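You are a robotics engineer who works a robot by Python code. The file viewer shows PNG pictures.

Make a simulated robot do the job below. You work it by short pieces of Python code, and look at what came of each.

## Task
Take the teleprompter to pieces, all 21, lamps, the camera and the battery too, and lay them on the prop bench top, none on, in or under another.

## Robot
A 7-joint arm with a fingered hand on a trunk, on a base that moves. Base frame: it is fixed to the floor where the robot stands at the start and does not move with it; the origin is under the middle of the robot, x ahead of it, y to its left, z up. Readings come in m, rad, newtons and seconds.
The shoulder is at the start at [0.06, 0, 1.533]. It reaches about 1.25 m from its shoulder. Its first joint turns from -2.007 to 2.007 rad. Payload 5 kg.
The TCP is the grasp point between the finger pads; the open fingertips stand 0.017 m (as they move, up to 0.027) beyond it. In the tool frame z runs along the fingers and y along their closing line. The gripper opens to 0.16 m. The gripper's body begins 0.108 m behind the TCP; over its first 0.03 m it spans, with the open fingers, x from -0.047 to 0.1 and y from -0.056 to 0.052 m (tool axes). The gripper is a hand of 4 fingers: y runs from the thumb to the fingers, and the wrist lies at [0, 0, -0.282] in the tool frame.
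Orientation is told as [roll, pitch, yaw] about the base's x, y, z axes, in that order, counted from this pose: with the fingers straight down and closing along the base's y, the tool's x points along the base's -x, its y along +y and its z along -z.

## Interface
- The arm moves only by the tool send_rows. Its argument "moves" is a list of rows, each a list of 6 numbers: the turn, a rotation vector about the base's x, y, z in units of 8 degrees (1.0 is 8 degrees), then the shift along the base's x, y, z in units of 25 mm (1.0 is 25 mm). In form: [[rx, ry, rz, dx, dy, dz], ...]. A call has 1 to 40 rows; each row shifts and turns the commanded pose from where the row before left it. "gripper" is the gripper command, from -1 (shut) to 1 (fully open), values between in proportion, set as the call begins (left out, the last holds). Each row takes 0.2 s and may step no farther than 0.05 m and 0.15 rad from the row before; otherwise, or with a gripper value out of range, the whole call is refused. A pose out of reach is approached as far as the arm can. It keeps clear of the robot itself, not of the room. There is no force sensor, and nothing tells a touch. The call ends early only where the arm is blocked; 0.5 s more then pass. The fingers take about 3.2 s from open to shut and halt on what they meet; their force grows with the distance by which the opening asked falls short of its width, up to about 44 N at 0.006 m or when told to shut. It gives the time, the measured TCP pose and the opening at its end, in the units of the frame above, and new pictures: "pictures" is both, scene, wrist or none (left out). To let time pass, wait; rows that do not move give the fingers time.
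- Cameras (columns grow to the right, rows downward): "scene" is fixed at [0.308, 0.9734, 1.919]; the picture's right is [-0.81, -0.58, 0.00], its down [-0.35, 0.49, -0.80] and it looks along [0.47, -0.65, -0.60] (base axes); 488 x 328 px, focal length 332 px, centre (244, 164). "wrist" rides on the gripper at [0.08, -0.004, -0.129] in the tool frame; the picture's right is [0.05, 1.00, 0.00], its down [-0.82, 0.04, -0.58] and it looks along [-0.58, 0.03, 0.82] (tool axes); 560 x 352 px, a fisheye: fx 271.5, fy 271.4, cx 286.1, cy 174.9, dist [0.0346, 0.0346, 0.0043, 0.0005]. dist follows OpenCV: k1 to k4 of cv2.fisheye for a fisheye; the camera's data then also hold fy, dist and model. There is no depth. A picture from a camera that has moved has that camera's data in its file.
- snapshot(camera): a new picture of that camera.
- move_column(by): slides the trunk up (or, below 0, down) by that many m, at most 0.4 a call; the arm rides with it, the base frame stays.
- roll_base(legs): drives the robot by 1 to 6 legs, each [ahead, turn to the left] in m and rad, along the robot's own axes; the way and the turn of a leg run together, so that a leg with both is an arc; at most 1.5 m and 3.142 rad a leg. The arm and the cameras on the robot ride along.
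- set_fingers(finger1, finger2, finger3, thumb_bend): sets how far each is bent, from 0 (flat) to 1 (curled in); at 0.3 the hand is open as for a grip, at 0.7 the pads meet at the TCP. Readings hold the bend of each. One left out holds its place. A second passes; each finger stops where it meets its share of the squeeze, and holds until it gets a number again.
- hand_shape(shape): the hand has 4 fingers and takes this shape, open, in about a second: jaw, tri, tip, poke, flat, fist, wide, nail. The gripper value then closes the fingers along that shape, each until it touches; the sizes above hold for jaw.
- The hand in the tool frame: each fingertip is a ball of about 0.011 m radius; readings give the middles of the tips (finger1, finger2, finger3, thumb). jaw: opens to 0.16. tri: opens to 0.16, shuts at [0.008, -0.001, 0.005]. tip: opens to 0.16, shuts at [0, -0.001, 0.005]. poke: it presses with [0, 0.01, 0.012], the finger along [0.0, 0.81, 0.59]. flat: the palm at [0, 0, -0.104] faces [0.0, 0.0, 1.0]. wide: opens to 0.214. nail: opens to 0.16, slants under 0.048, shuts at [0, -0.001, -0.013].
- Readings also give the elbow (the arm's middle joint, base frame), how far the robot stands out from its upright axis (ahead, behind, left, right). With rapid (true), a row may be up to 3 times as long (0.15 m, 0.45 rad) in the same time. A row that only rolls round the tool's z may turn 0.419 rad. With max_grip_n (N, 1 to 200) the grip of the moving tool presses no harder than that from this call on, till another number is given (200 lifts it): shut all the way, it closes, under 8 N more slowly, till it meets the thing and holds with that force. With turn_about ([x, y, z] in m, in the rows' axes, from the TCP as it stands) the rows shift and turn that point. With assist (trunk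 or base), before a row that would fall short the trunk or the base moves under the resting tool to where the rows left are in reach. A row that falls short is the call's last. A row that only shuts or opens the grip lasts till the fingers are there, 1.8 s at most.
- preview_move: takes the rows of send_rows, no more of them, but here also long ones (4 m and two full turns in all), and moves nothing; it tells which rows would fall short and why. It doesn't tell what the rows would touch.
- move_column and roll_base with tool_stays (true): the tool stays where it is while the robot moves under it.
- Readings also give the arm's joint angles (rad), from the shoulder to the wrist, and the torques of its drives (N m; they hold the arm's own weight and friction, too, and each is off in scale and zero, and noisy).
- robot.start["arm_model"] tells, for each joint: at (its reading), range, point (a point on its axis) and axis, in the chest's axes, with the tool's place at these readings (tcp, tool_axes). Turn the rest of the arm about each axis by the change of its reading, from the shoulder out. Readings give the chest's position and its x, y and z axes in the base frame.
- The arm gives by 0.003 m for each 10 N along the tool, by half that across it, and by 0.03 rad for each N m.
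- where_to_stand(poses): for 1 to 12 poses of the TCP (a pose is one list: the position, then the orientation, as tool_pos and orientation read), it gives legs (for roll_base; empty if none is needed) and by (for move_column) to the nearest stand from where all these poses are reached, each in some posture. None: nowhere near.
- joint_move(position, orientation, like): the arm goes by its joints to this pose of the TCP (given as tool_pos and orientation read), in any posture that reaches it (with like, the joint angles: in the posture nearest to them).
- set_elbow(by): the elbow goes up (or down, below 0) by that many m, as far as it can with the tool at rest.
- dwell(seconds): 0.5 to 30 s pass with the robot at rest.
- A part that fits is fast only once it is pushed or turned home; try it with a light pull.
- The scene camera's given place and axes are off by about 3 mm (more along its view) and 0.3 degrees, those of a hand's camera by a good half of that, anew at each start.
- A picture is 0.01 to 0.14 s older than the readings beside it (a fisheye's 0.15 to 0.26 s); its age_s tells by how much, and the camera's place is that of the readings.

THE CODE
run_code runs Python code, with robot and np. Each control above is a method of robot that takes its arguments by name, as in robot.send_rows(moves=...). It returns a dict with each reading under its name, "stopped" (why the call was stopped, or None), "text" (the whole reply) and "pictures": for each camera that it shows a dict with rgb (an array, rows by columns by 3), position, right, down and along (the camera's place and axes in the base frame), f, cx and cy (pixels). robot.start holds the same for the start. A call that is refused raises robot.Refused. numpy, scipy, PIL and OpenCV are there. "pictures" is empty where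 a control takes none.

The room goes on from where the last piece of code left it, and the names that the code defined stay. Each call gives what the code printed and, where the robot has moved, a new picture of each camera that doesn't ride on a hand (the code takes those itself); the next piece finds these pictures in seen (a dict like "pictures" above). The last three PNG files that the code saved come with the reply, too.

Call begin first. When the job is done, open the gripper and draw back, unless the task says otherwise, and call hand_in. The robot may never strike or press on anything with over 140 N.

Request:
begin()

```text
The code runs in /workdir/runs/start0.
clock: 0.0
tool_pos: [0.4077, -0.4293, 1.145]
orientation: [0.0, 0.0, 0.001]
gripper_width: 0.1597
shape: jaw
bend: [0.3, 0.3, 0.3, 0.3]
fingertips: [[0.0301, 0.09, 0.0067], [-0.0006, 0.0898, 0.0067], [-0.03, 0.0904, 0.0075], [-0.0013, -0.0924, 0.0038]]
joint angles: [1.0, 0.785, 0.129, 2.077, -0.318, 0.297, -2.175]
joint torques: [-8.46, -41.63, 2.1, -8.43, 0.09, 0.03, 0.44]
elbow: [0.2718, -0.3188, 1.8548]
trunk travel left (down, up): [-0.888, 0.102]
robot x, y, heading: [-0.0009, -0.0004, -0.002]
stands out: [0.474, 0.31, 0.35, 0.538]
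chest position: [-0.0007, 0.0005, 1.5329]
chest axes: [[1.0, 0.0, -0.0001], [0.0, 1.0, 0.0001], [0.0001, -0.0001, 1.0]]
at 0 s; pictures: scene
```

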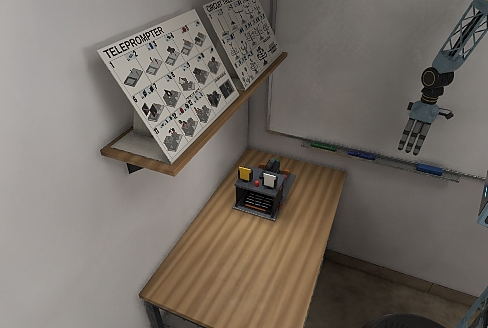

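```python
from PIL import Image
import cv2, json
s=robot.start
for k,v in s.items():
    if k not in('pictures',): print(k, v)
for k,v in s['pictures'].items():
    print(k,{a:b for a,b in v.items() if a!='rgb'})
def save(rgb,name,scale=1,crop=None):
    im=Image.fromarray(np.asarray(rgb).astype(np.uint8))
    if crop: im=im.crop(crop)
    if scale!=1: im=im.resize((int(im.width*scale),int(im.height*scale)),Image.LANCZOS)
    im.save(name)
save(s['pictures']['scene']['rgb'],'a.png',3)
r=robot.snapshot(camera='wrist')
print({a:b for a,b in r['pictures']['wrist'].items() if a!='rgb'})
save(r['pictures']['wrist']['rgb'],'b.png',2)
```

```text
stopped None
text clock: 0.0
tool_pos: [0.4077, -0.4293, 1.145]
orientation: [0.0, 0.0, 0.001]
gripper_width: 0.1597
shape: jaw
bend: [0.3, 0.3, 0.3, 0.3]
fingertips: [[0.0301, 0.09, 0.0067], [-0.0006, 0.0898, 0.0067], [-0.03, 0.0904, 0.0075], [-0.0013, -0.0924, 0.0038]]
joint angles: [1.0, 0.785, 0.129, 2.077, -0.318, 0.297, -2.175]
joint torques: [-8.46, -41.63, 2.1, -8.43, 0.09, 0.03, 0.44]
elbow: [0.2718, -0.3188, 1.8548]
trunk travel left (down, up): [-0.888, 0.102]
robot x, y, heading: [-0.0009, -0.0004, -0.002]
stands out: [0.474, 0.31, 0.35, 0.538]
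chest position: [-0.0007, 0.0005, 1.5329]
chest axes: [[1.0, 0.0, -0.0001], [0.0, 1.0, 0.0001], [0.0001, -0.0001, 1.0]]
clock 0.0
tool_pos [0.4077, -0.4293, 1.145]
orientation [0.0, 0.0, 0.001]
gripper_width 0.1597
shape jaw
bend [0.3, 0.3, 0.3, 0.3]
fingertips [[0.0301, 0.09, 0.0067], [-0.0006, 0.0898, 0.0067], [-0.03, 0.0904, 0.0075], [-0.0013, -0.0924, 0.0038]]
joint angles [1.0, 0.785, 0.129, 2.077, -0.318, 0.297, -2.175]
joint torques [-8.46, -41.63, 2.1, -8.43, 0.09, 0.03, 0.44]
elbow [0.2718, -0.3188, 1.8548]
trunk travel left (down, up) [-0.888, 0.102]
robot x, y, heading [-0.0009, -0.0004, -0.002]
stands out [0.474, 0.31, 0.35, 0.538]
chest position [-0.0007, 0.0005, 1.5329]
chest axes [[1.0, 0.0, -0.0001], [0.0, 1.0, 0.0001], [0.0001, -0.0001, 1.0]]
arm_model {'at': [0.99972, 0.7854, 0.12863, 2.07729, -0.31765, 0.29688, -2.17485], 'range': [[-1.95477, 1.95477], [-0.31416, 2.70526], [-2.56563, 2.56563], [0.03491, 2.56563], [-2.86234, 2.86234], [-2.00713, 2.00713], [-3.00197, 3.00197]], 'point': [[0.0599, 0.0002, -0.0999], [0.0599, 0.0002, 0.0001], [0.1171, -0.0889, 0.106], [0.2717, -0.3192, 0.3228], [0.3319, -0.3772, 0.1939], [0.4072, -0.4294, -0.1058], [0.4072, -0.4295, -0.1758]], 'axis': [[0.0001, -0.0001, -1.0], [0.8413, 0.5406, 0.0], [0.3822, -0.5948, 0.7072], [0.7853, 0.6125, 0.0907], [0.2405, -0.1667, -0.9562], [0.5677, 0.8232, -0.0008], [-0.0003, -0.0007, -1.0]], 'slides': [False, False, False, False, False, False, False], 'tcp': [0.4071, -0.4296, -0.3875], 'tool_axes': [[-1.0, -0.0004, 0.0003], [-0.0004, 1.0, -0.0007], [-0.0003, -0.0007, -1.0]]}
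scene {'position': array([0.308 , 0.9734, 1.919 ]), 'right': array([-0.8113, -0.5846,  0.    ]), 'down': array([-0.3533,  0.4904, -0.7966]), 'along': array([ 0.4657, -0.6463, -0.6045]), 'f': 331.8, 'cx': 244.0, 'cy': 164.0, 'age_s': 0.107}
wrist {'position': array([ 0.3263, -0.4343,  1.2732]), 'right': array([-0.0507,  0.9987, -0.0023]), 'down': array([0.8155, 0.0428, 0.5772]), 'along': array([ 0.5766,  0.0274, -0.8166]), 'f': 271.5, 'cx': 286.1, 'cy': 174.9, 'fy': 271.4, 'dist': array([0.0346, 0.0346, 0.0043, 0.0005]), 'model': 'fisheye', 'age_s': 0.186}
{'position': array([ 0.3263, -0.4343,  1.2732]), 'right': array([-0.0507,  0.9987, -0.0023]), 'down': array([0.8155, 0.0428, 0.5772]), 'along': array([ 0.5766,  0.0274, -0.8166]), 'f': 271.5, 'cx': 286.1, 'cy': 174.9, 'fy': 271.4, 'dist': array([0.0346, 0.0346, 0.0043, 0.0005]), 'model': 'fisheye', 'age_s': 0.186}
at 0 s; pictures: a.png, b.png
```

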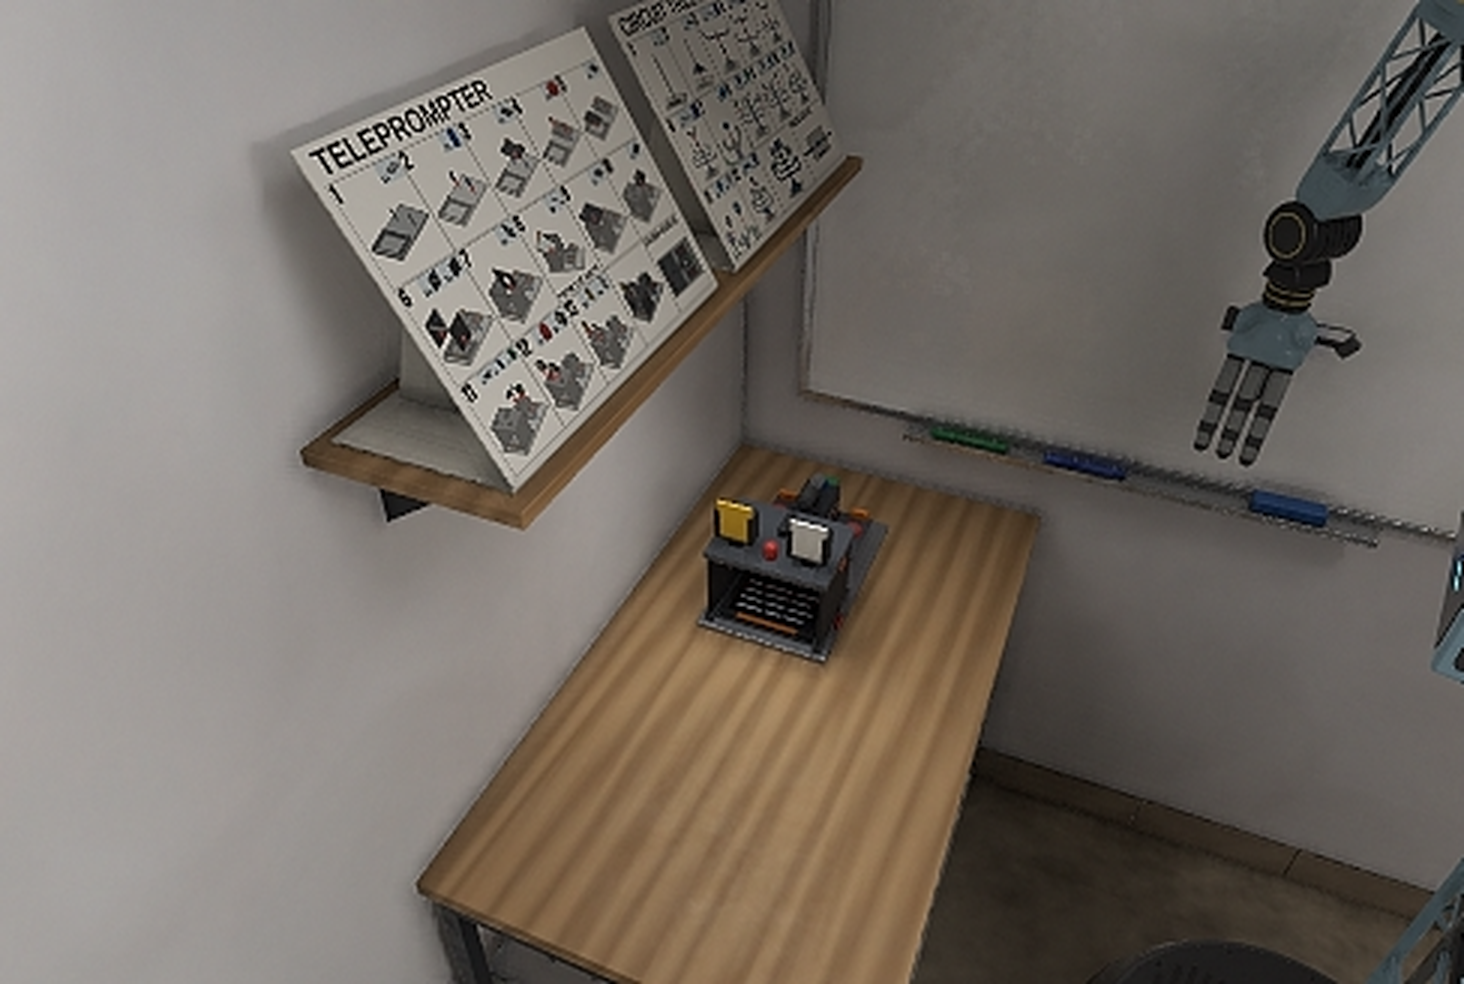

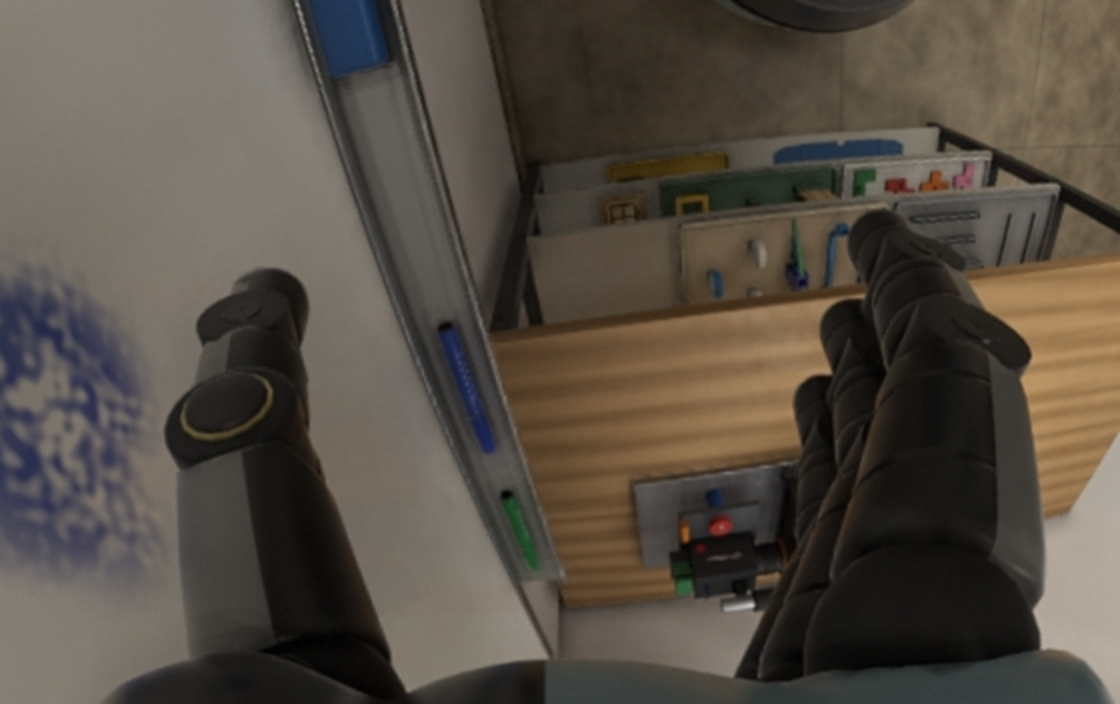

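```python
from scipy.spatial.transform import Rotation as Rot
def camR(c): return np.array([c['right'],c['down'],c['along']]).T
def ray(c,u,v):
    if 'dist' in c and c.get('model')=='fisheye':
        x=(u-c['cx'])/c['f']; y=(v-c['cy'])/c['fy']
        td=np.hypot(x,y); k=c['dist']; t=td
        for _ in range(20):
            f=t*(1+k[0]*t**2+k[1]*t**4+k[2]*t**6+k[3]*t**8)-td
            df=1+3*k[0]*t**2+5*k[1]*t**4+7*k[2]*t**6+9*k[3]*t**8
            t-=f/df
        d=np.array([np.sin(t)*x/max(td,1e-9),np.sin(t)*y/max(td,1e-9),np.cos(t)])
    else:
        d=np.array([(u-c['cx'])/c['f'],(v-c['cy'])/c['f'],1.]); d/=np.linalg.norm(d)
    d=camR(c)@d
    return np.array(c['position']),d/np.linalg.norm(d)
def proj(c,P):
    P=np.asarray(P,float); q=(P-c['position'])@camR(c)
    if c.get('model')=='fisheye':
        r=np.hypot(q[...,0],q[...,1]); t=np.arctan2(r,q[...,2]); k=c['dist']
        td=t*(1+k[0]*t**2+k[1]*t**4+k[2]*t**6+k[3]*t**8)
        s=td/np.maximum(r,1e-12)
        return np.stack([c['cx']+c['f']*q[...,0]*s,c['cy']+c['fy']*q[...,1]*s],-1)
    return np.stack([c['cx']+c['f']*q[...,0]/q[...,2],c['cy']+c['f']*q[...,1]/q[...,2]],-1)
def onz(c,u,v,z):
    o,d=ray(c,u,v); return o+d*(z-o[2])/d[2]
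def onplane(c,u,v,p,n):
    o,d=ray(c,u,v); n=np.array(n,float); return o+d*((np.array(p)-o)@n)/(d@n)
def tri(obs):
    A=np.zeros((3,3));b=np.zeros(3);R=[]
    for c,u,v in obs:
        o,d=ray(c,u,v); M=np.eye(3)-np.outer(d,d); A+=M;b+=M@o;R.append((o,M))
    p=np.linalg.solve(A,b)
    return p,[round(float(np.linalg.norm(M@(p-o))),4) for o,M in R]
np.set_printoptions(precision=4,suppress=True,linewidth=160)
S0=s['pictures']['scene']; W0=r['pictures']['wrist']
print(tri([(S0,1040/3,517/3),(W0,492/2,336/2)]))
print(tri([(S0,745/3,447/3),(W0,563/2,607/2)]))
print(tri([(S0,888/3,525/3),(W0,635/2,483/2)]))
print(tri([(S0,418/3,886/3),(W0,1068/2,512/2)]))
```

```text
(array([ 0.6758, -0.5108,  0.7743]), [0.0097, 0.0097])
(array([ 1.2677, -0.4024,  0.7692]), [0.0062, 0.0062])
(array([ 0.893 , -0.3211,  0.7849]), [0.0024, 0.0024])
(array([1.0359, 0.6387, 0.7736]), [0.003, 0.003])
at 0 s; pictures: none, as the robot has not moved
```

```python
for n,(u,v) in dict(fr=(1040,517),br=(745,447),bl=(418,886),front=(912,984),left=(640,984),t1=(698,625),t2=(826,661),t3=(888,525)).items():
    print(n,onz(S0,u/3,v/3,0.77))
for z in (1.2,1.3,1.4):
    print(z,[onz(S0,u/3,v/3,z) for u,v in [(303,452),(524,515),(862,158)]])
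save(S0['rgb'],'a.png',8,(215,145,310,230))
save(S0['rgb'],'b.png',6,(90,0,290,180))
```

```text
fr [ 0.6866 -0.5258  0.77  ]
br [ 1.2601 -0.3931  0.77  ]
bl [1.0347 0.6389 0.77  ]
front [0.4742 0.3868 0.77  ]
left [0.7293 0.5707 0.77  ]
t1 [1.0291 0.067  0.77  ]
t2 [0.8192 0.0131 0.77  ]
t3 [ 0.9032 -0.3409  0.77  ]
1.2 [array([1.3499, 0.4534, 1.2   ]), array([1.0318, 0.3815, 1.2   ]), array([ 1.3278, -0.9183,  1.2   ])]
1.3 [array([1.2049, 0.5257, 1.3   ]), array([0.9311, 0.4638, 1.3   ]), array([ 1.186 , -0.6552,  1.3   ])]
1.4 [array([1.06 , 0.598, 1.4  ]), array([0.8305, 0.5461, 1.4   ]), array([ 1.0441, -0.3921,  1.4   ])]
at 0 s; pictures: a.png, b.png
```

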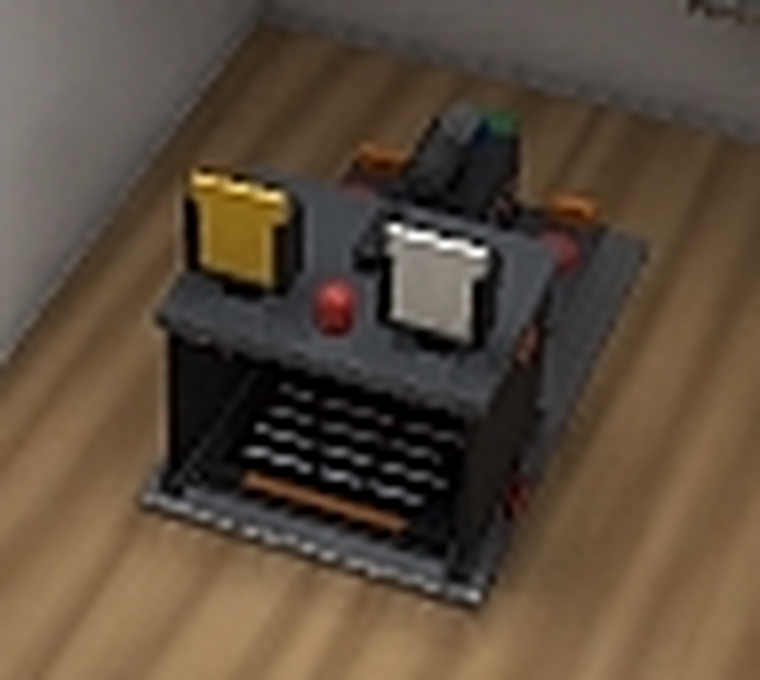

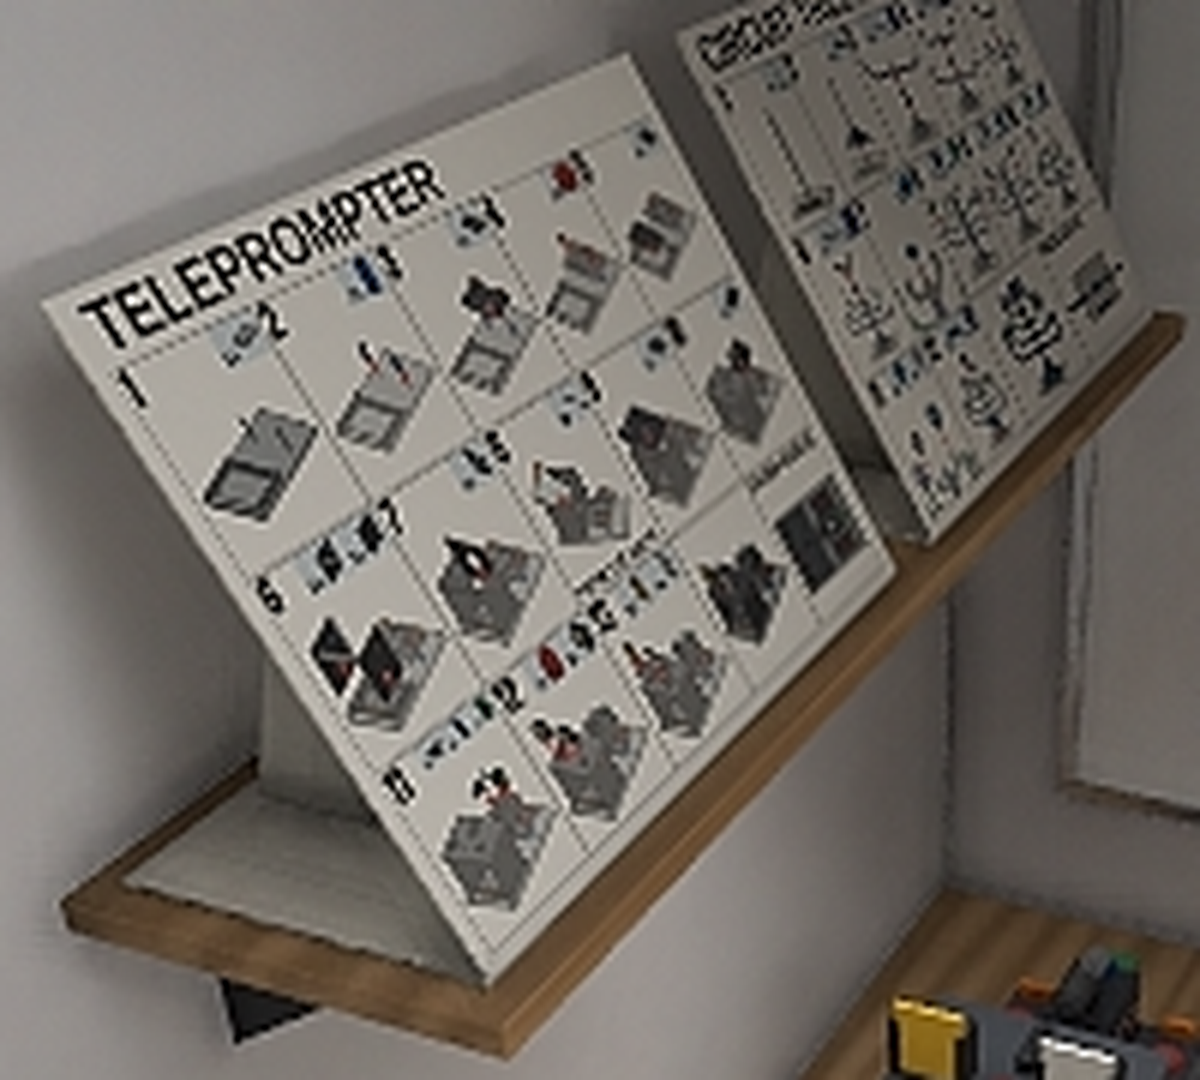

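```python
R0=np.diag([-1.,1,-1])
def o2R(o): return Rot.from_euler('xyz',o).as_matrix()@R0
def R2o(R): return Rot.from_matrix(R@R0).as_euler('xyz')
class St: pass
st=St(); st.r=robot.start
def upd(r):
    if 'tool_pos' in r: st.r=r
    return r
def cur(): return np.array(st.r['tool_pos']),o2R(st.r['orientation'])
def brief(r=None):
    r=r or st.r
    print('t',r['clock'],'pos',r['tool_pos'],'ori',r['orientation'],'w',r['gripper_width'],'stop',r.get('stopped'),'q',np.round(r['joint angles'],2),'elbow',r['elbow'])
def mkrows(p0,Ra,p1,Rb,step=0.04,astep=0.12):
    dp=np.array(p1)-p0; rv=Rot.from_matrix(Rb@Ra.T).as_rotvec()
    n=int(max(1,np.ceil(np.linalg.norm(dp)/step),np.ceil(np.linalg.norm(rv)/astep)))
    return [list(map(float,np.r_[rv/n/np.radians(8),dp/n/0.025]))]*n
def preview(p,R):
    p0,Ra=cur(); rows=mkrows(p0,Ra,p,R)
    return robot.preview_move(moves=rows[:40])['text']
A=0.222
eu=np.array([np.cos(A),np.sin(A),0]); ev=np.array([-np.sin(A),np.cos(A),0]); ez=np.array([0,0,1.])
B=np.array([eu,ev,ez]).T
def tob(p): return np.asarray(p)@B
def frb(p): return B@np.asarray(p,float)
bl=onz(S0,513/3,491/3,1.41); br=onz(S0,717/3,288/3,1.41)
print(tob(bl),tob(br))
tl=onplane(S0,292/3,152/3,bl,ev); tr=onplane(S0,585/3,28/3,br,ev)
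print(tob(tl),tob(tr))
for p in [(0.6866,-0.5258,.77),(1.2601,-0.3931,.77),(1.0347,0.6389,.77),(0.4742,0.3868,.77),(1.0291,0.067,.77),(0.8192,0.0131,.77),(0.9032,-0.3409,.77)]: print(tob(p))
print(tob(cur()[0]))
```

```text
[0.9487 0.3359 1.41  ] [ 0.9466 -0.0885  1.41  ]
[1.0968 0.3359 1.677 ] [ 1.0943 -0.0885  1.6769]
[ 0.554  -0.6641  0.77  ]
[ 1.1426 -0.6609  0.77  ]
[1.15   0.3954 0.77  ]
[0.5477 0.2729 0.77  ]
[ 1.0186 -0.1612  0.77  ]
[ 0.802  -0.1676  0.77  ]
[ 0.806  -0.5314  0.77  ]
[ 0.3032 -0.5085  1.145 ]
at 0 s; pictures: none, as the robot has not moved
```

```python
# camera extrinsics in the tool frame
p_,R_=cur()
CAMP=R_.T@(W0['position']-p_); CAMR=R_.T@camR(W0)
print(CAMP,CAMR.T)
def curb():
    p,R=cur(); return tob(p),B.T@R
def Rt(z,y):
    z=np.array(z,float); z/=np.linalg.norm(z); y=np.array(y,float); y=y-z*(y@z); y/=np.linalg.norm(y)
    return np.array([np.cross(y,z),y,z]).T
def rowsb(pb,Rb=None,step=0.04,astep=0.12,frm=None):
    p0,Ra=cur() if frm is None else (frb(frm[0]),B@frm[1])
    return mkrows(p0,Ra,frb(pb),Ra if Rb is None else B@Rb,step,astep)
def pv(pb,Rb=None):
    return robot.preview_move(moves=rowsb(pb,Rb,0.1,0.3))['text']
def bb():
    p,R=curb(); r=st.r
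    print('t',r['clock'],'P',p,'z',R[:,2].round(3),'y',R[:,1].round(3),'w',r['gripper_width'],'stop',r.get('stopped'),'q',np.round(r['joint angles'],2),'elb',tob(r['elbow']).round(2))
def go(pb,Rb=None,step=0.04,astep=0.12,quiet=False,**kw):
    rows=rowsb(pb,Rb,step,astep)
    while rows:
        r=upd(robot.send_rows(moves=rows[:40],**kw)); rows=rows[40:]
        if r['stopped']: break
    if not quiet or r['stopped']: bb()
    return r
def campose(cpos,along,right):
    al=np.array(along,float); al/=np.linalg.norm(al); rt=np.array(right,float); rt-=al*(rt@al); rt/=np.linalg.norm(rt)
    C=np.array([rt,np.cross(al,rt),al]).T
    R=C@CAMR.T
    return np.array(cpos)-R@CAMP,R
def cb(c):
    d=dict(c)
    for k in('position','right','down','along'): d[k]=tob(c[k])
    return d
PICS={}
def snap(name=None,cam='wrist'):
    c=cb(robot.snapshot(camera=cam)['pictures'][cam])
    if name: PICS[name]=c
    return c
SC=cb(S0)
pB,RB=campose((0.76,0.124,1.687),(0.874,0,-0.485),(0,1,0))
print(pB,RB)
print(pv(pB,RB))
```

```text
[ 0.0814 -0.0049 -0.1282] [[ 0.0497  0.9988  0.0023]
 [-0.8155  0.042  -0.5772]
 [-0.5766  0.0268  0.8166]]
[0.8891 0.1252 1.6069] [[-0.8999  0.0438  0.434 ]
 [ 0.0497  0.9988  0.0023]
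 [-0.4333  0.0237 -0.9009]]
every row is in reach
fingertips at the last pose, as now bent (base frame): [[0.8, 0.402, 1.59], [0.826, 0.406, 1.603], [0.853, 0.411, 1.616], [0.857, 0.227, 1.602]]
at 0 s; pictures: scene
```

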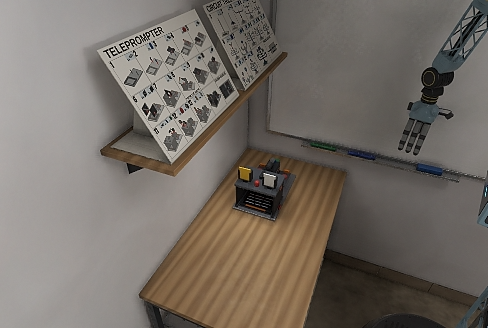

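```python
go((0.6,-0.1,1.45),Rt((0.2,0,-1),(0,1,0)))
go(pB-np.array([0.08,0,-0.0]),RB)
upd(robot.hand_shape(shape='wide'))
def virt(c,along=None,right=None,f=600,W=1100,H=800,center=None):
    if center is not None: along=np.array(center)-c['position']
    al=np.array(c['along'] if along is None else along,float); al/=np.linalg.norm(al)
    rt=np.array(c['right'] if right is None else right,float); rt=rt-al*(rt@al); rt/=np.linalg.norm(rt)
    v=dict(position=c['position'],right=rt,down=np.cross(al,rt),along=al,f=f,cx=W/2,cy=H/2)
    uu,vv=np.meshgrid(np.arange(W),np.arange(H))
    d=np.stack([(uu-W/2)/f,(vv-H/2)/f,np.ones_like(uu,float)],-1)@camR(v).T
    m=proj(c,d+c['position']).astype(np.float32)
    v['rgb']=cv2.remap(np.asarray(c['rgb']).astype(np.uint8),m[...,0],m[...,1],cv2.INTER_CUBIC)
    return v
c=snap('b0')
save(np.rot90(c['rgb'],2),'a.png',2.5)
```

```text
t 2.4 P [ 0.4618 -0.2892  1.3092] z [ 0.103 -0.009 -0.995] y [0.108 0.994 0.002] w 0.1597 stop stopped in row 10: the arm was blocked; the commanded pose is now the measured one q [ 0.67  0.38  0.3   2.32 -0.17  0.37 -1.93] elb [ 0.21 -0.18  1.98]
t 4.2 P [ 0.4815 -0.2789  1.3185] z [ 0.117 -0.005 -0.993] y [0.107 0.994 0.008] w 0.1597 stop stopped in row 3: the arm was blocked; the commanded pose is now the measured one q [ 0.64  0.37  0.32  2.3  -0.16  0.39 -1.89] elb [ 0.21 -0.17  1.99]
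at 5 s; pictures: scene, a.png
```

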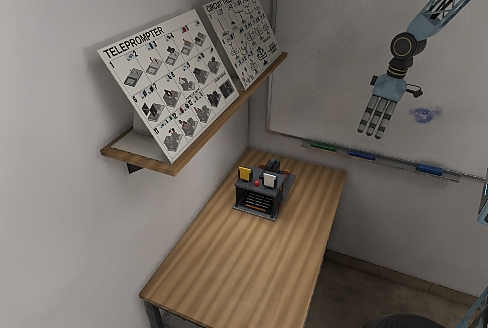

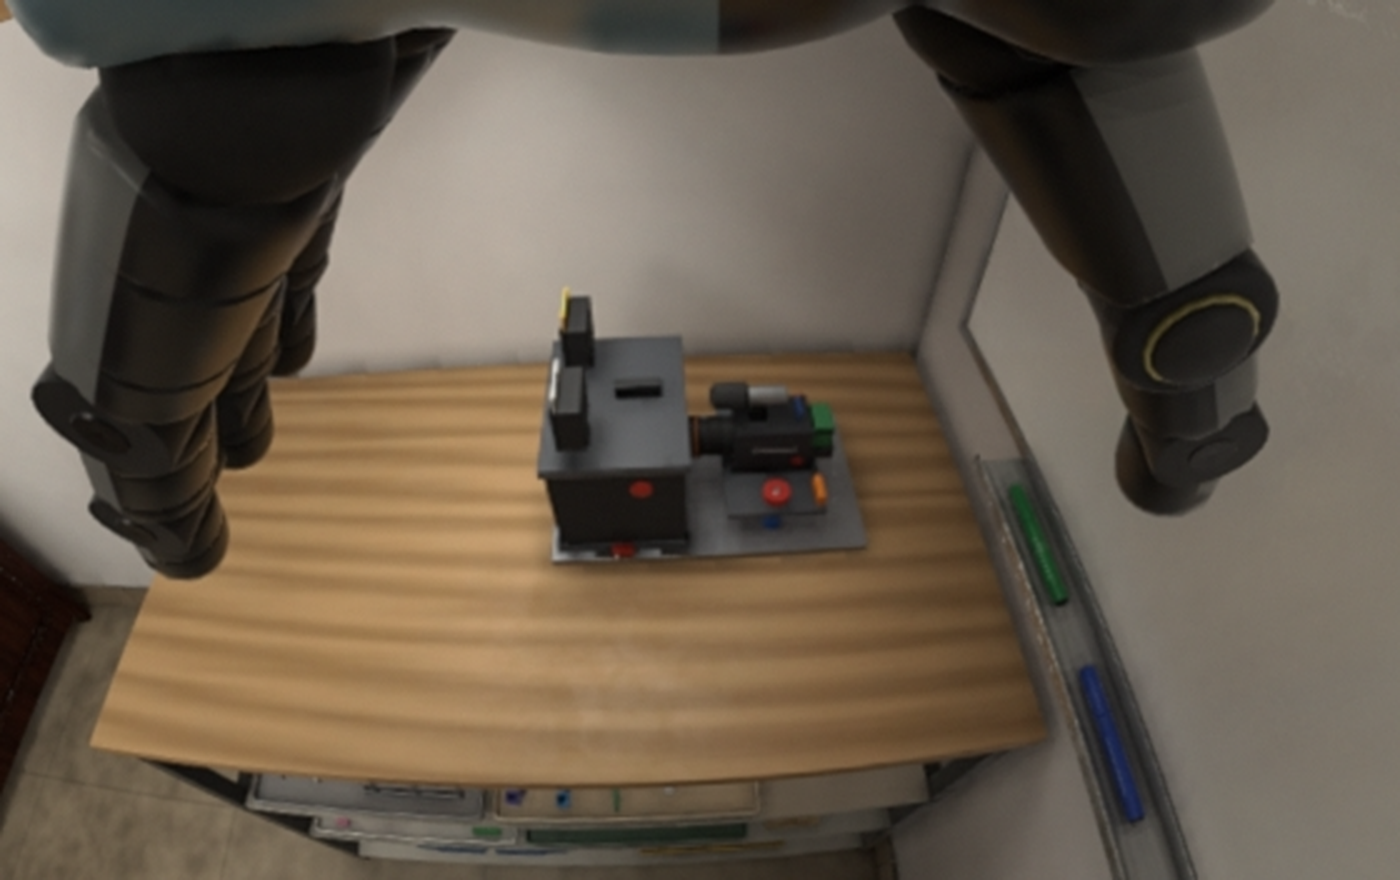

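```python
print(st.r['text'])
save(seen['scene']['rgb'],'a.png',3)
class Blocked(Exception): pass
def go(pb,Rb=None,step=0.04,astep=0.12,quiet=False,ok=False,**kw):
    rows=rowsb(pb,Rb,step,astep)
    while rows:
        r=upd(robot.send_rows(moves=rows[:40],**kw)); rows=rows[40:]
        if r['stopped']: break
    if not quiet or r['stopped']: bb()
    if r['stopped'] and not ok: raise Blocked(r['stopped'])
    return r
```

```text
clock: 5.0
tool_pos: [0.5307, -0.1653, 1.3157]
orientation: [0.008, -0.117, 0.114]
gripper_width: 0.2126
shape: wide
bend: [0.08, 0.08, 0.08, 0.0]
fingertips: [[0.03, 0.1174, -0.0105], [0.0008, 0.1172, -0.0113], [-0.0297, 0.1184, -0.0109], [0.0001, -0.1191, -0.015]]
joint angles: [0.642, 0.372, 0.316, 2.3, -0.155, 0.386, -1.894]
joint torques: [-12.08, -37.77, 3.28, -11.05, -0.1, -0.17, 0.47]
elbow: [0.2441, -0.1202, 1.9851]
trunk travel left (down, up): [-0.889, 0.101]
robot x, y, heading: [-0.0009, -0.0004, -0.002]
stands out: [0.568, 0.31, 0.35, 0.35]
chest position: [0.0014, -0.0059, 1.533]
chest axes: [[1.0, 0.0, -0.001], [0.0001, 1.0, 0.0039], [0.001, -0.0039, 1.0]]
at 5 s; pictures: a.png
```

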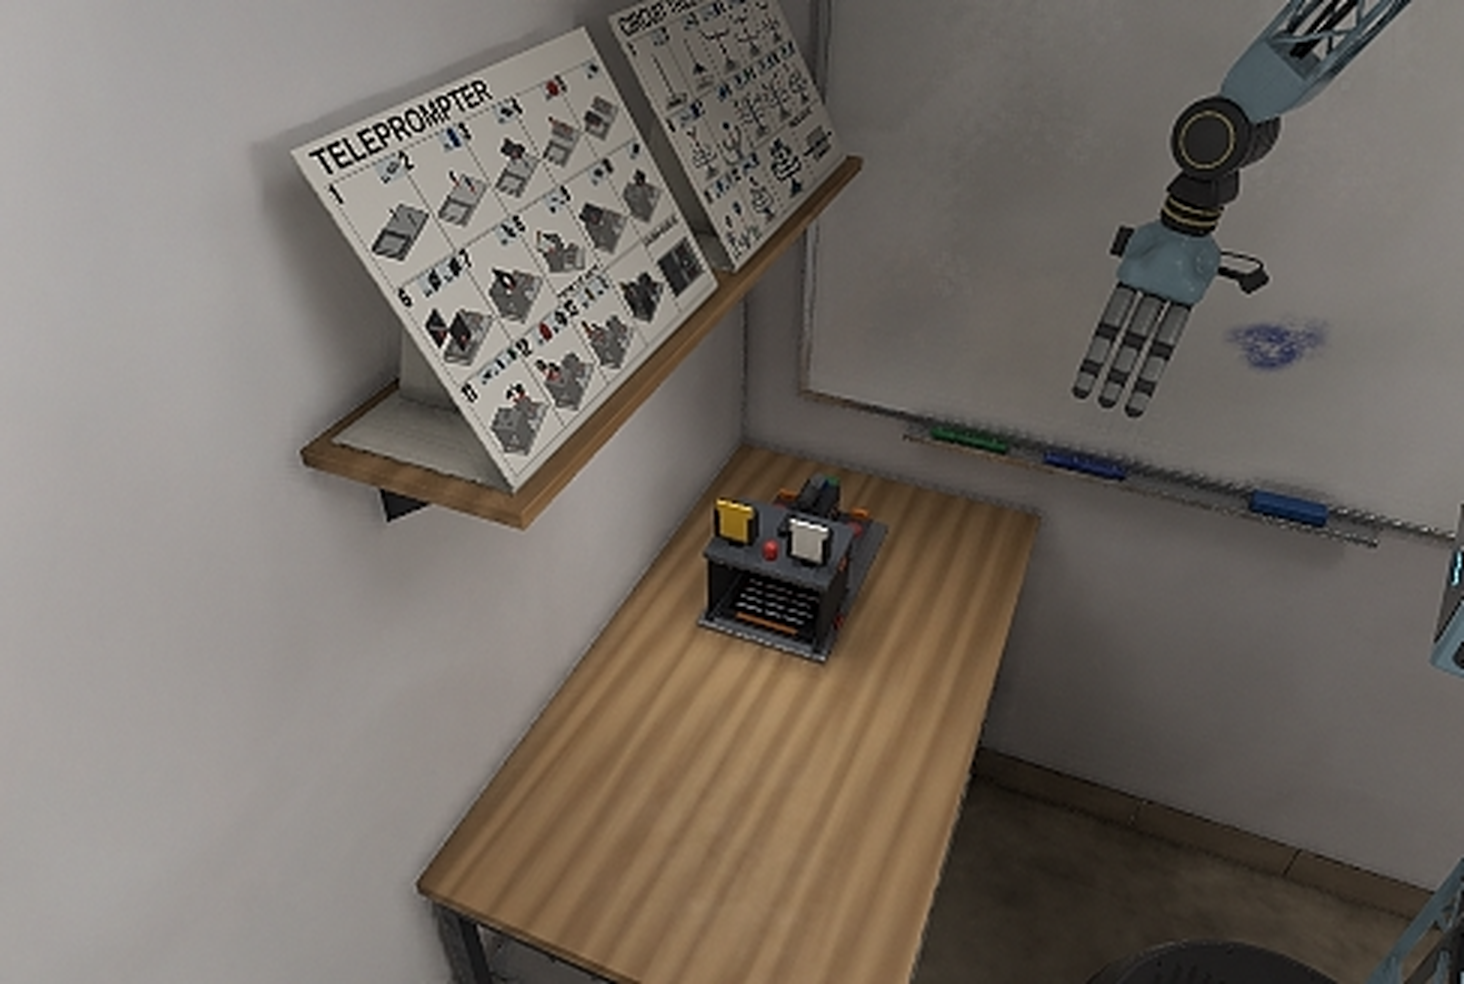

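```python
go((0.41,-0.36,1.23),step=0.02)
print(st.r['text'])
print(pv((0.45,-0.25,1.2),Rt((0,0,-1),(0,1,0))))
```

```text
t 7.0 P [ 0.4094 -0.3556  1.2328] z [ 0.12  -0.01  -0.993] y [0.109 0.994 0.003] w 0.2139 stop None q [ 0.83  0.55  0.26  2.32 -0.26  0.21 -2.05] elb [ 0.22 -0.26  1.94]
clock: 7.0
tool_pos: [0.4776, -0.2567, 1.2328]
orientation: [0.003, -0.121, 0.112]
gripper_width: 0.2139
shape: wide
bend: [0.08, 0.08, 0.08, 0.0]
fingertips: [[0.0301, 0.119, -0.0116], [-0.0001, 0.1182, -0.0125], [-0.0303, 0.1193, -0.0125], [0.0008, -0.1192, -0.0162]]
joint angles: [0.827, 0.548, 0.26, 2.316, -0.255, 0.211, -2.047]
joint torques: [-9.85, -34.7, 3.24, -9.04, -0.19, -0.12, 0.35]
elbow: [0.2675, -0.2082, 1.9381]
joints allow a turn about the tool's z of: [6.283, -1.92]
trunk travel left (down, up): [-0.889, 0.101]
robot x, y, heading: [-0.0009, -0.0004, -0.002]
stands out: [0.515, 0.31, 0.35, 0.394]
chest position: [-0.0007, -0.0009, 1.5338]
chest axes: [[1.0, 0.0, 0.0], [0.0, 1.0, 0.0001], [0.0, -0.0001, 1.0]]
every row is in reach
fingertips at the last pose, as now bent (base frame): [[0.439, -0.036, 1.213], [0.468, -0.029, 1.213], [0.497, -0.023, 1.213], [0.521, -0.261, 1.217]]
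at 7 s; pictures: scene
```

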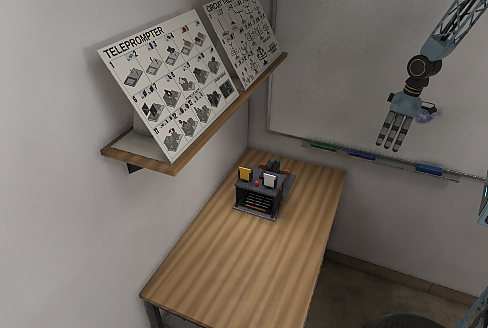

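```python
upd(robot.move_column(by=-0.25)); bb()
for pb,R in [((0.6,-0.2,1.15),Rt((1,0,0.0),(0,1,0))),((0.6,-0.2,1.3),Rt((1,0,0.6),(0,1,0))),((0.7,-0.1,1.35),Rt((1,0,1),(0,1,0)))]:
    print(pv(pb,R))
```

```text
t 10.6 P [ 0.4094 -0.3554  0.9841] z [ 0.117 -0.01  -0.993] y [0.11  0.994 0.003] w 0.2139 stop None q [ 0.82  0.55  0.25  2.32 -0.25  0.21 -2.05] elb [ 0.22 -0.26  1.69]
would fall short: row 3, 4, 5 (row 3: joint 4 at its end (1 is at the shoulder); short by 0.043 m and 0.209 rad; the last pose is in reach with the trunk moved by 0.05 m; with assist the robot looks for a place from which the rows are in reach)
fingertips at the last pose, as now bent (base frame): [[0.591, 0.05, 1.12], [0.591, 0.05, 1.15], [0.591, 0.05, 1.18], [0.64, -0.183, 1.15]]
would fall short: row 3, 4, 5, 6, 7 (row 3: joint 4 at its end (1 is at the shoulder); short by 0.043 m and 0.209 rad; another posture of the arm reaches the last pose; with assist the robot looks for a place from which the rows are in reach)
fingertips at the last pose, as now bent (base frame): [[0.608, 0.053, 1.267], [0.593, 0.05, 1.293], [0.578, 0.047, 1.319], [0.642, -0.183, 1.291]]
would fall short: row 3, 4, 5, 6, 7, 8 (row 3: joint 4 at its end (1 is at the shoulder); short by 0.054 m and 0.227 rad; another posture of the arm reaches the last pose; with assist the robot looks for a place from which the rows are in reach)
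fingertips at the last pose, as now bent (base frame): [[0.691, 0.175, 1.32], [0.67, 0.17, 1.341], [0.65, 0.165, 1.362], [0.72, -0.063, 1.338]]
at 11 s; pictures: scene
```

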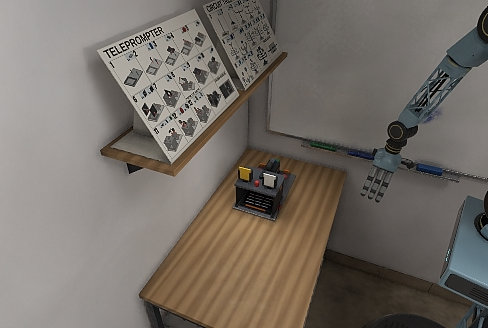

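```python
def pvs(lst):
    rows=[];frm=curb()
    for pb,R in lst:
        rows+=rowsb(pb,R,0.15,0.4,frm=frm); frm=(np.array(pb,float),R)
    return str(len(rows))+' '+robot.preview_move(moves=rows)['text'].split('\nfingertips')[0]
L=[((0.6,-0.1,1.0),Rt((0.3,0,-1),(0,1,0))),((0.75,0.0,1.1),Rt((1,0.3,0),(0,1,0))),((0.68,0.15,1.25),Rt((0.7,0.7,0.6),(-0.7,0.7,0)))]
print(pvs(L[:1]));print(pvs(L[:2]));print(pvs(L))
```

```text
3 every row is in reach
7 every row is in reach
9 every row is in reach
at 11 s; pictures: scene
```

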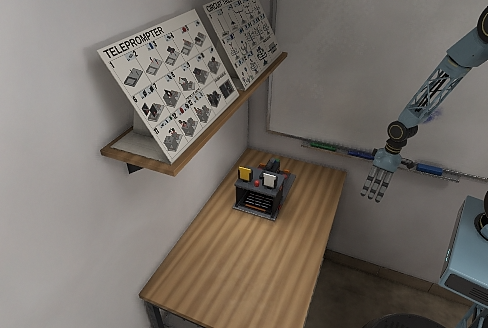

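```python
for i,(pb,R) in enumerate(L):
    go(pb,R)
    c=snap('u%d'%i)
    save(np.rot90(c['rgb'],2),'abc'[i]+'.png',2)
```

```text
t 12.7 P [ 0.6014 -0.1007  0.999 ] z [ 0.281 -0.    -0.96 ] y [ 0.001  1.    -0.   ] w 0.2139 stop None q [ 0.07  0.53  0.12  2.3  -0.13  0.03 -1.64] elb [ 0.34 -0.09  1.69]
t 15.4 P [0.7486 0.0012 1.1013] z [0.958 0.287 0.004] y [-0.287  0.958 -0.004] w 0.2139 stop None q [ 0.3   0.95  0.38  2.32 -0.56 -1.49 -1.89] elb [ 0.44 -0.21  1.54]
t 17.2 P [0.6815 0.1502 1.2494] z [0.606 0.604 0.518] y [-0.707  0.707  0.003] w 0.2139 stop None q [ 0.3   1.01  0.54  2.26 -1.09 -1.75 -1.86] elb [ 0.45 -0.22  1.52]
at 17 s; pictures: scene, a.png, b.png, c.png
```

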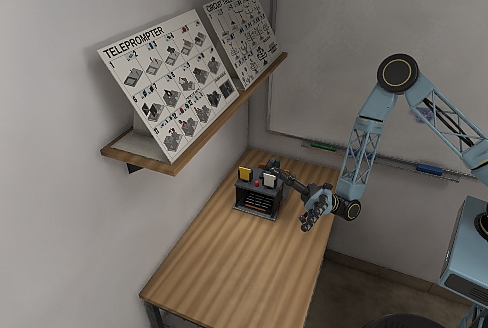

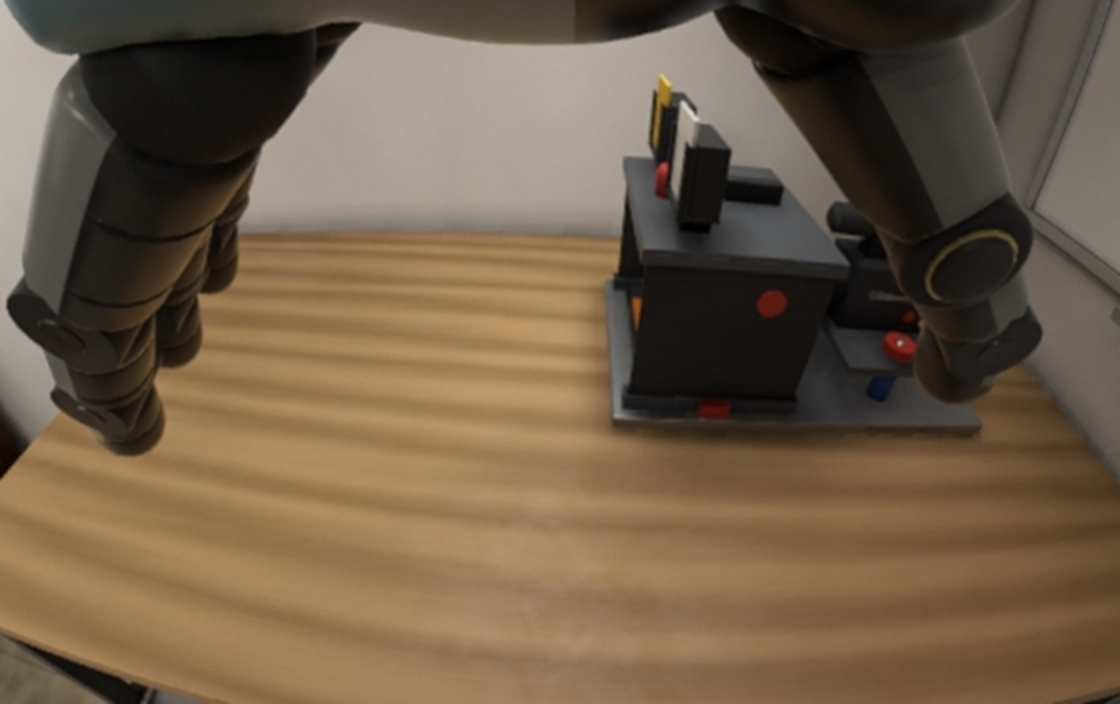

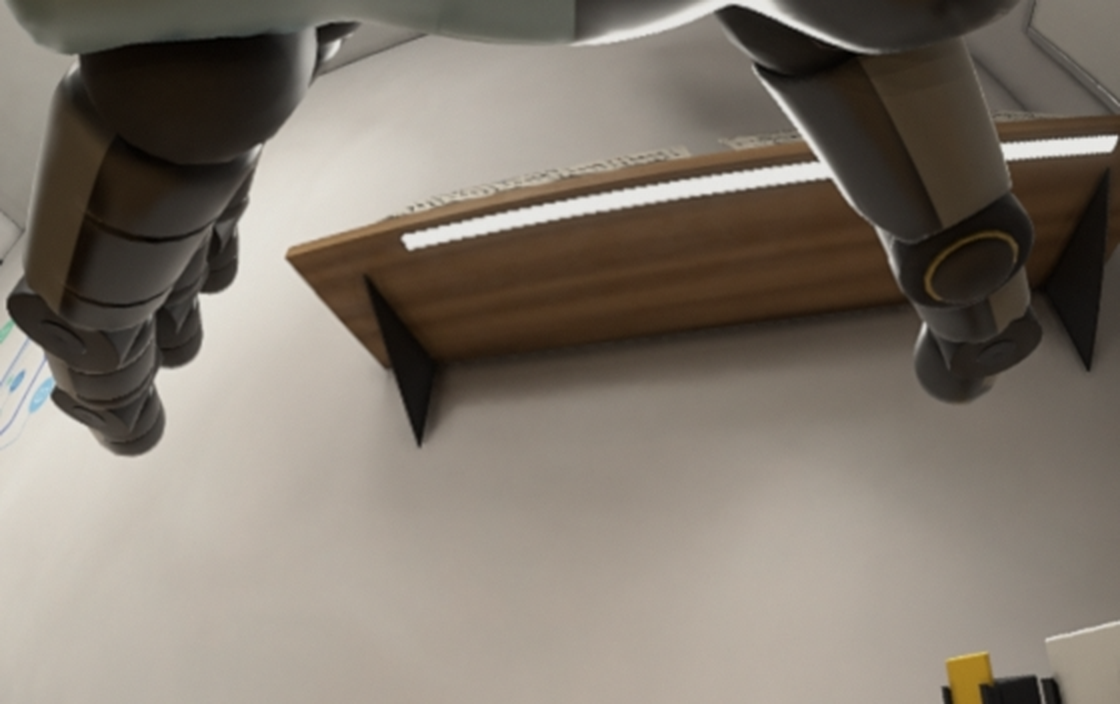

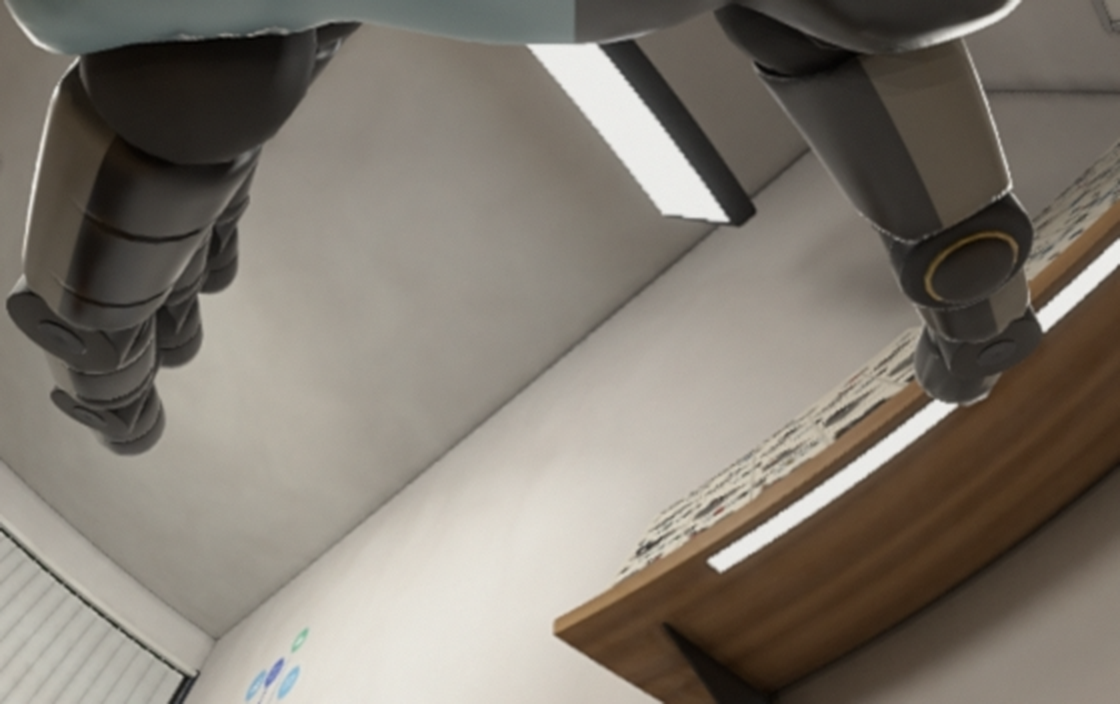

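```python
def fl(u,v,s=2): return 559.5-u/s,351.5-v/s
c=PICS['u2']
for z in (1.95,2.0,2.05):
    print([onz(c,*fl(u,v),z) for u,v in [(665,213),(735,225),(530,47),(600,45)]])
# board viewing poses with the camera above the hand (upright picture)
pU,RU=campose((0.76,0.124,1.687),(0.874,0,-0.485),(0,-1,0))
print(pU,RU, pU-0.282*RU[:,2])
print(pB,pB-0.282*RB[:,2])
pB2,RB2=campose((0.72,0.124,1.60),(0.98,0,-0.15),(0,1,0))
print(pB2,RB2,pB2-0.282*RB2[:,2])
print(st.r['text'])
```

```text
[array([0.8268, 0.0776, 1.95  ]), array([0.9153, 0.0044, 1.95  ]), array([0.5047, 0.0573, 1.95  ]), array([ 0.5724, -0.019 ,  1.95  ])]
[array([0.8384, 0.0764, 2.    ]), array([ 0.9322, -0.0013,  2.    ]), array([0.497 , 0.0548, 2.    ]), array([ 0.5688, -0.026 ,  2.    ])]
[array([0.8499, 0.0751, 2.05  ]), array([ 0.949 , -0.0069,  2.05  ]), array([0.4893, 0.0523, 2.05  ]), array([ 0.5651, -0.033 ,  2.05  ])]
[0.8963 0.1228 1.6198] [[-0.1085  0.0031  0.9941]
 [-0.0497 -0.9988 -0.0023]
 [ 0.9929 -0.0497  0.1085]] [0.616  0.1235 1.5892]
[0.8891 0.1252 1.6069] [0.7667 0.1245 1.861 ]
[0.8689 0.1252 1.5697] [[-0.6934  0.0329  0.7199]
 [ 0.0497  0.9988  0.0023]
 [-0.7189  0.0374 -0.6941]] [0.6659 0.1245 1.7655]
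clock: 17.2
tool_pos: [0.6317, 0.2966, 1.2494]
orientation: [3.136, -1.026, -2.129]
gripper_width: 0.2139
shape: wide
bend: [0.08, 0.08, 0.08, 0.0]
fingertips: [[0.0301, 0.119, -0.0116], [-0.0001, 0.1182, -0.0125], [-0.0303, 0.1193, -0.0125], [0.0008, -0.1192, -0.0162]]
joint angles: [0.302, 1.007, 0.543, 2.265, -1.091, -1.752, -1.862]
joint torques: [-9.65, -40.02, 9.14, -3.88, -0.52, -1.74, 0.38]
elbow: [0.4889, -0.1122, 1.5207]
joints allow a turn about the tool's z of: [5.061, -1.222]
trunk travel left (down, up): [-0.639, 0.351]
robot x, y, heading: [-0.0009, -0.0004, -0.002]
stands out: [0.746, 0.31, 0.38, 0.35]
chest position: [-0.0005, -0.0002, 1.2858]
chest axes: [[1.0, -0.0001, -0.0001], [0.0001, 1.0, -0.0004], [0.0001, 0.0004, 1.0]]
at 17 s; pictures: none, as the robot has not moved
```

```python
L=[((0.76,0.124,1.35),Rt((1,0,0.1),(0,1,0))),((0.76,0.124,1.40),Rt((1,0,0.1),(0,0,1))),(pU-np.array([0.1,0,0.12]),RU)]
print(pvs(L))
L2=[L[0],((0.76,0.124,1.40),Rt((1,0,0.1),(0,0,-1))),L[2]]
print(pvs(L2))
```

```text
12 every row is in reach
11 every row is in reach
at 17 s; pictures: scene
```

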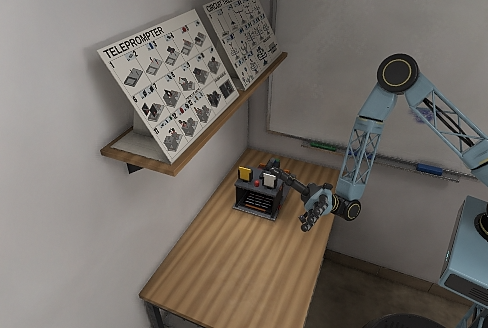

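```python
for pb,R in L: go(pb,R)
c=snap('b0'); save(c['rgb'],'a.png',2.5)
```

```text
t 19.4 P [0.7607 0.1233 1.35  ] z [0.995 0.001 0.099] y [-0.001  1.    -0.002] w 0.2139 stop None q [ 0.26  0.57  0.92  2.37  0.27 -1.42 -2.11] elb [ 0.33 -0.12  1.69]
t 22.7 P [0.758  0.1234 1.4009] z [ 0.995 -0.007  0.098] y [-0.098 -0.003  0.995] w 0.2139 stop None q [ 0.59  0.94  1.47  2.35  0.26 -1.48 -1.06] elb [ 0.37 -0.28  1.57]
t 26.6 P [0.7961 0.1222 1.5003] z [ 0.994 -0.01   0.11 ] y [-0.005 -0.999 -0.048] w 0.2139 stop None q [ 0.51  1.5   1.96  2.2   0.2  -1.51 -0.22] elb [ 0.46 -0.31  1.34]
at 27 s; pictures: scene, a.png
```

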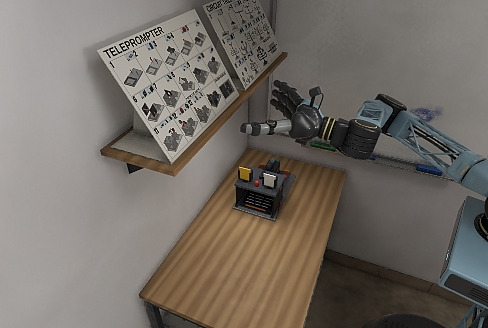

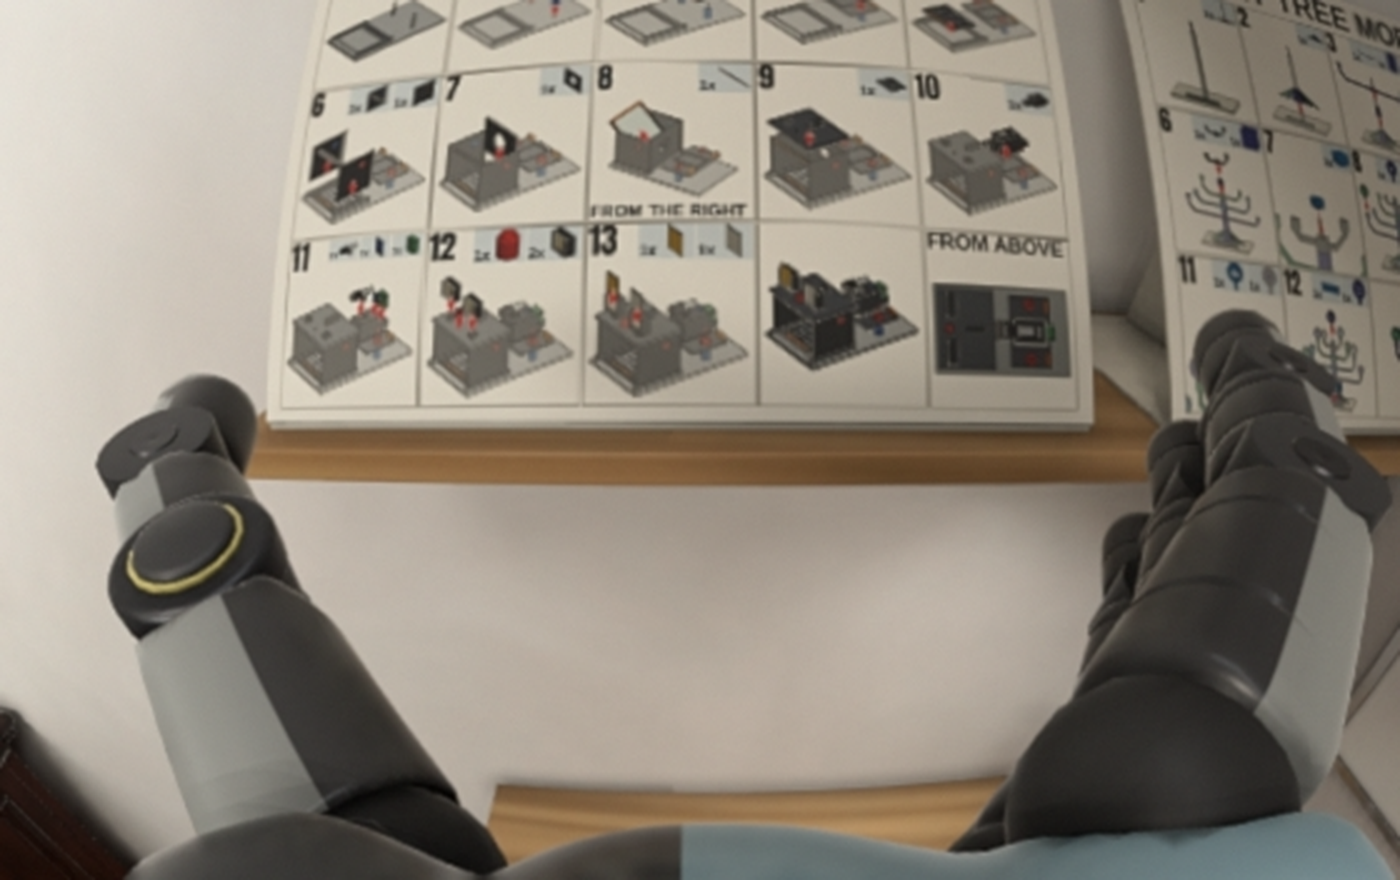

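```python
c=PICS['b0']
print(tri([(c,270/2.5,425/2.5),(SC,513/3,491/3)]),tri([(c,1092/2.5,428/2.5),(SC,717/3,288/3)]))
go(pU,RU)
c=snap('b1'); save(c['rgb'],'a.png',2.5)
```

```text
(array([0.9345, 0.3526, 1.4235]), [0.0021, 0.0021]) (array([ 0.9397, -0.0731,  1.4172]), [0.0008, 0.0008])
t 27.8 P [0.8954 0.1262 1.621 ] z [0.994 0.001 0.105] y [ 0.006 -0.999 -0.047] w 0.2139 stop None q [ 0.41  1.39  2.05  1.84  0.33 -1.3  -0.34] elb [ 0.47 -0.27  1.4 ]
at 28 s; pictures: scene, a.png
```

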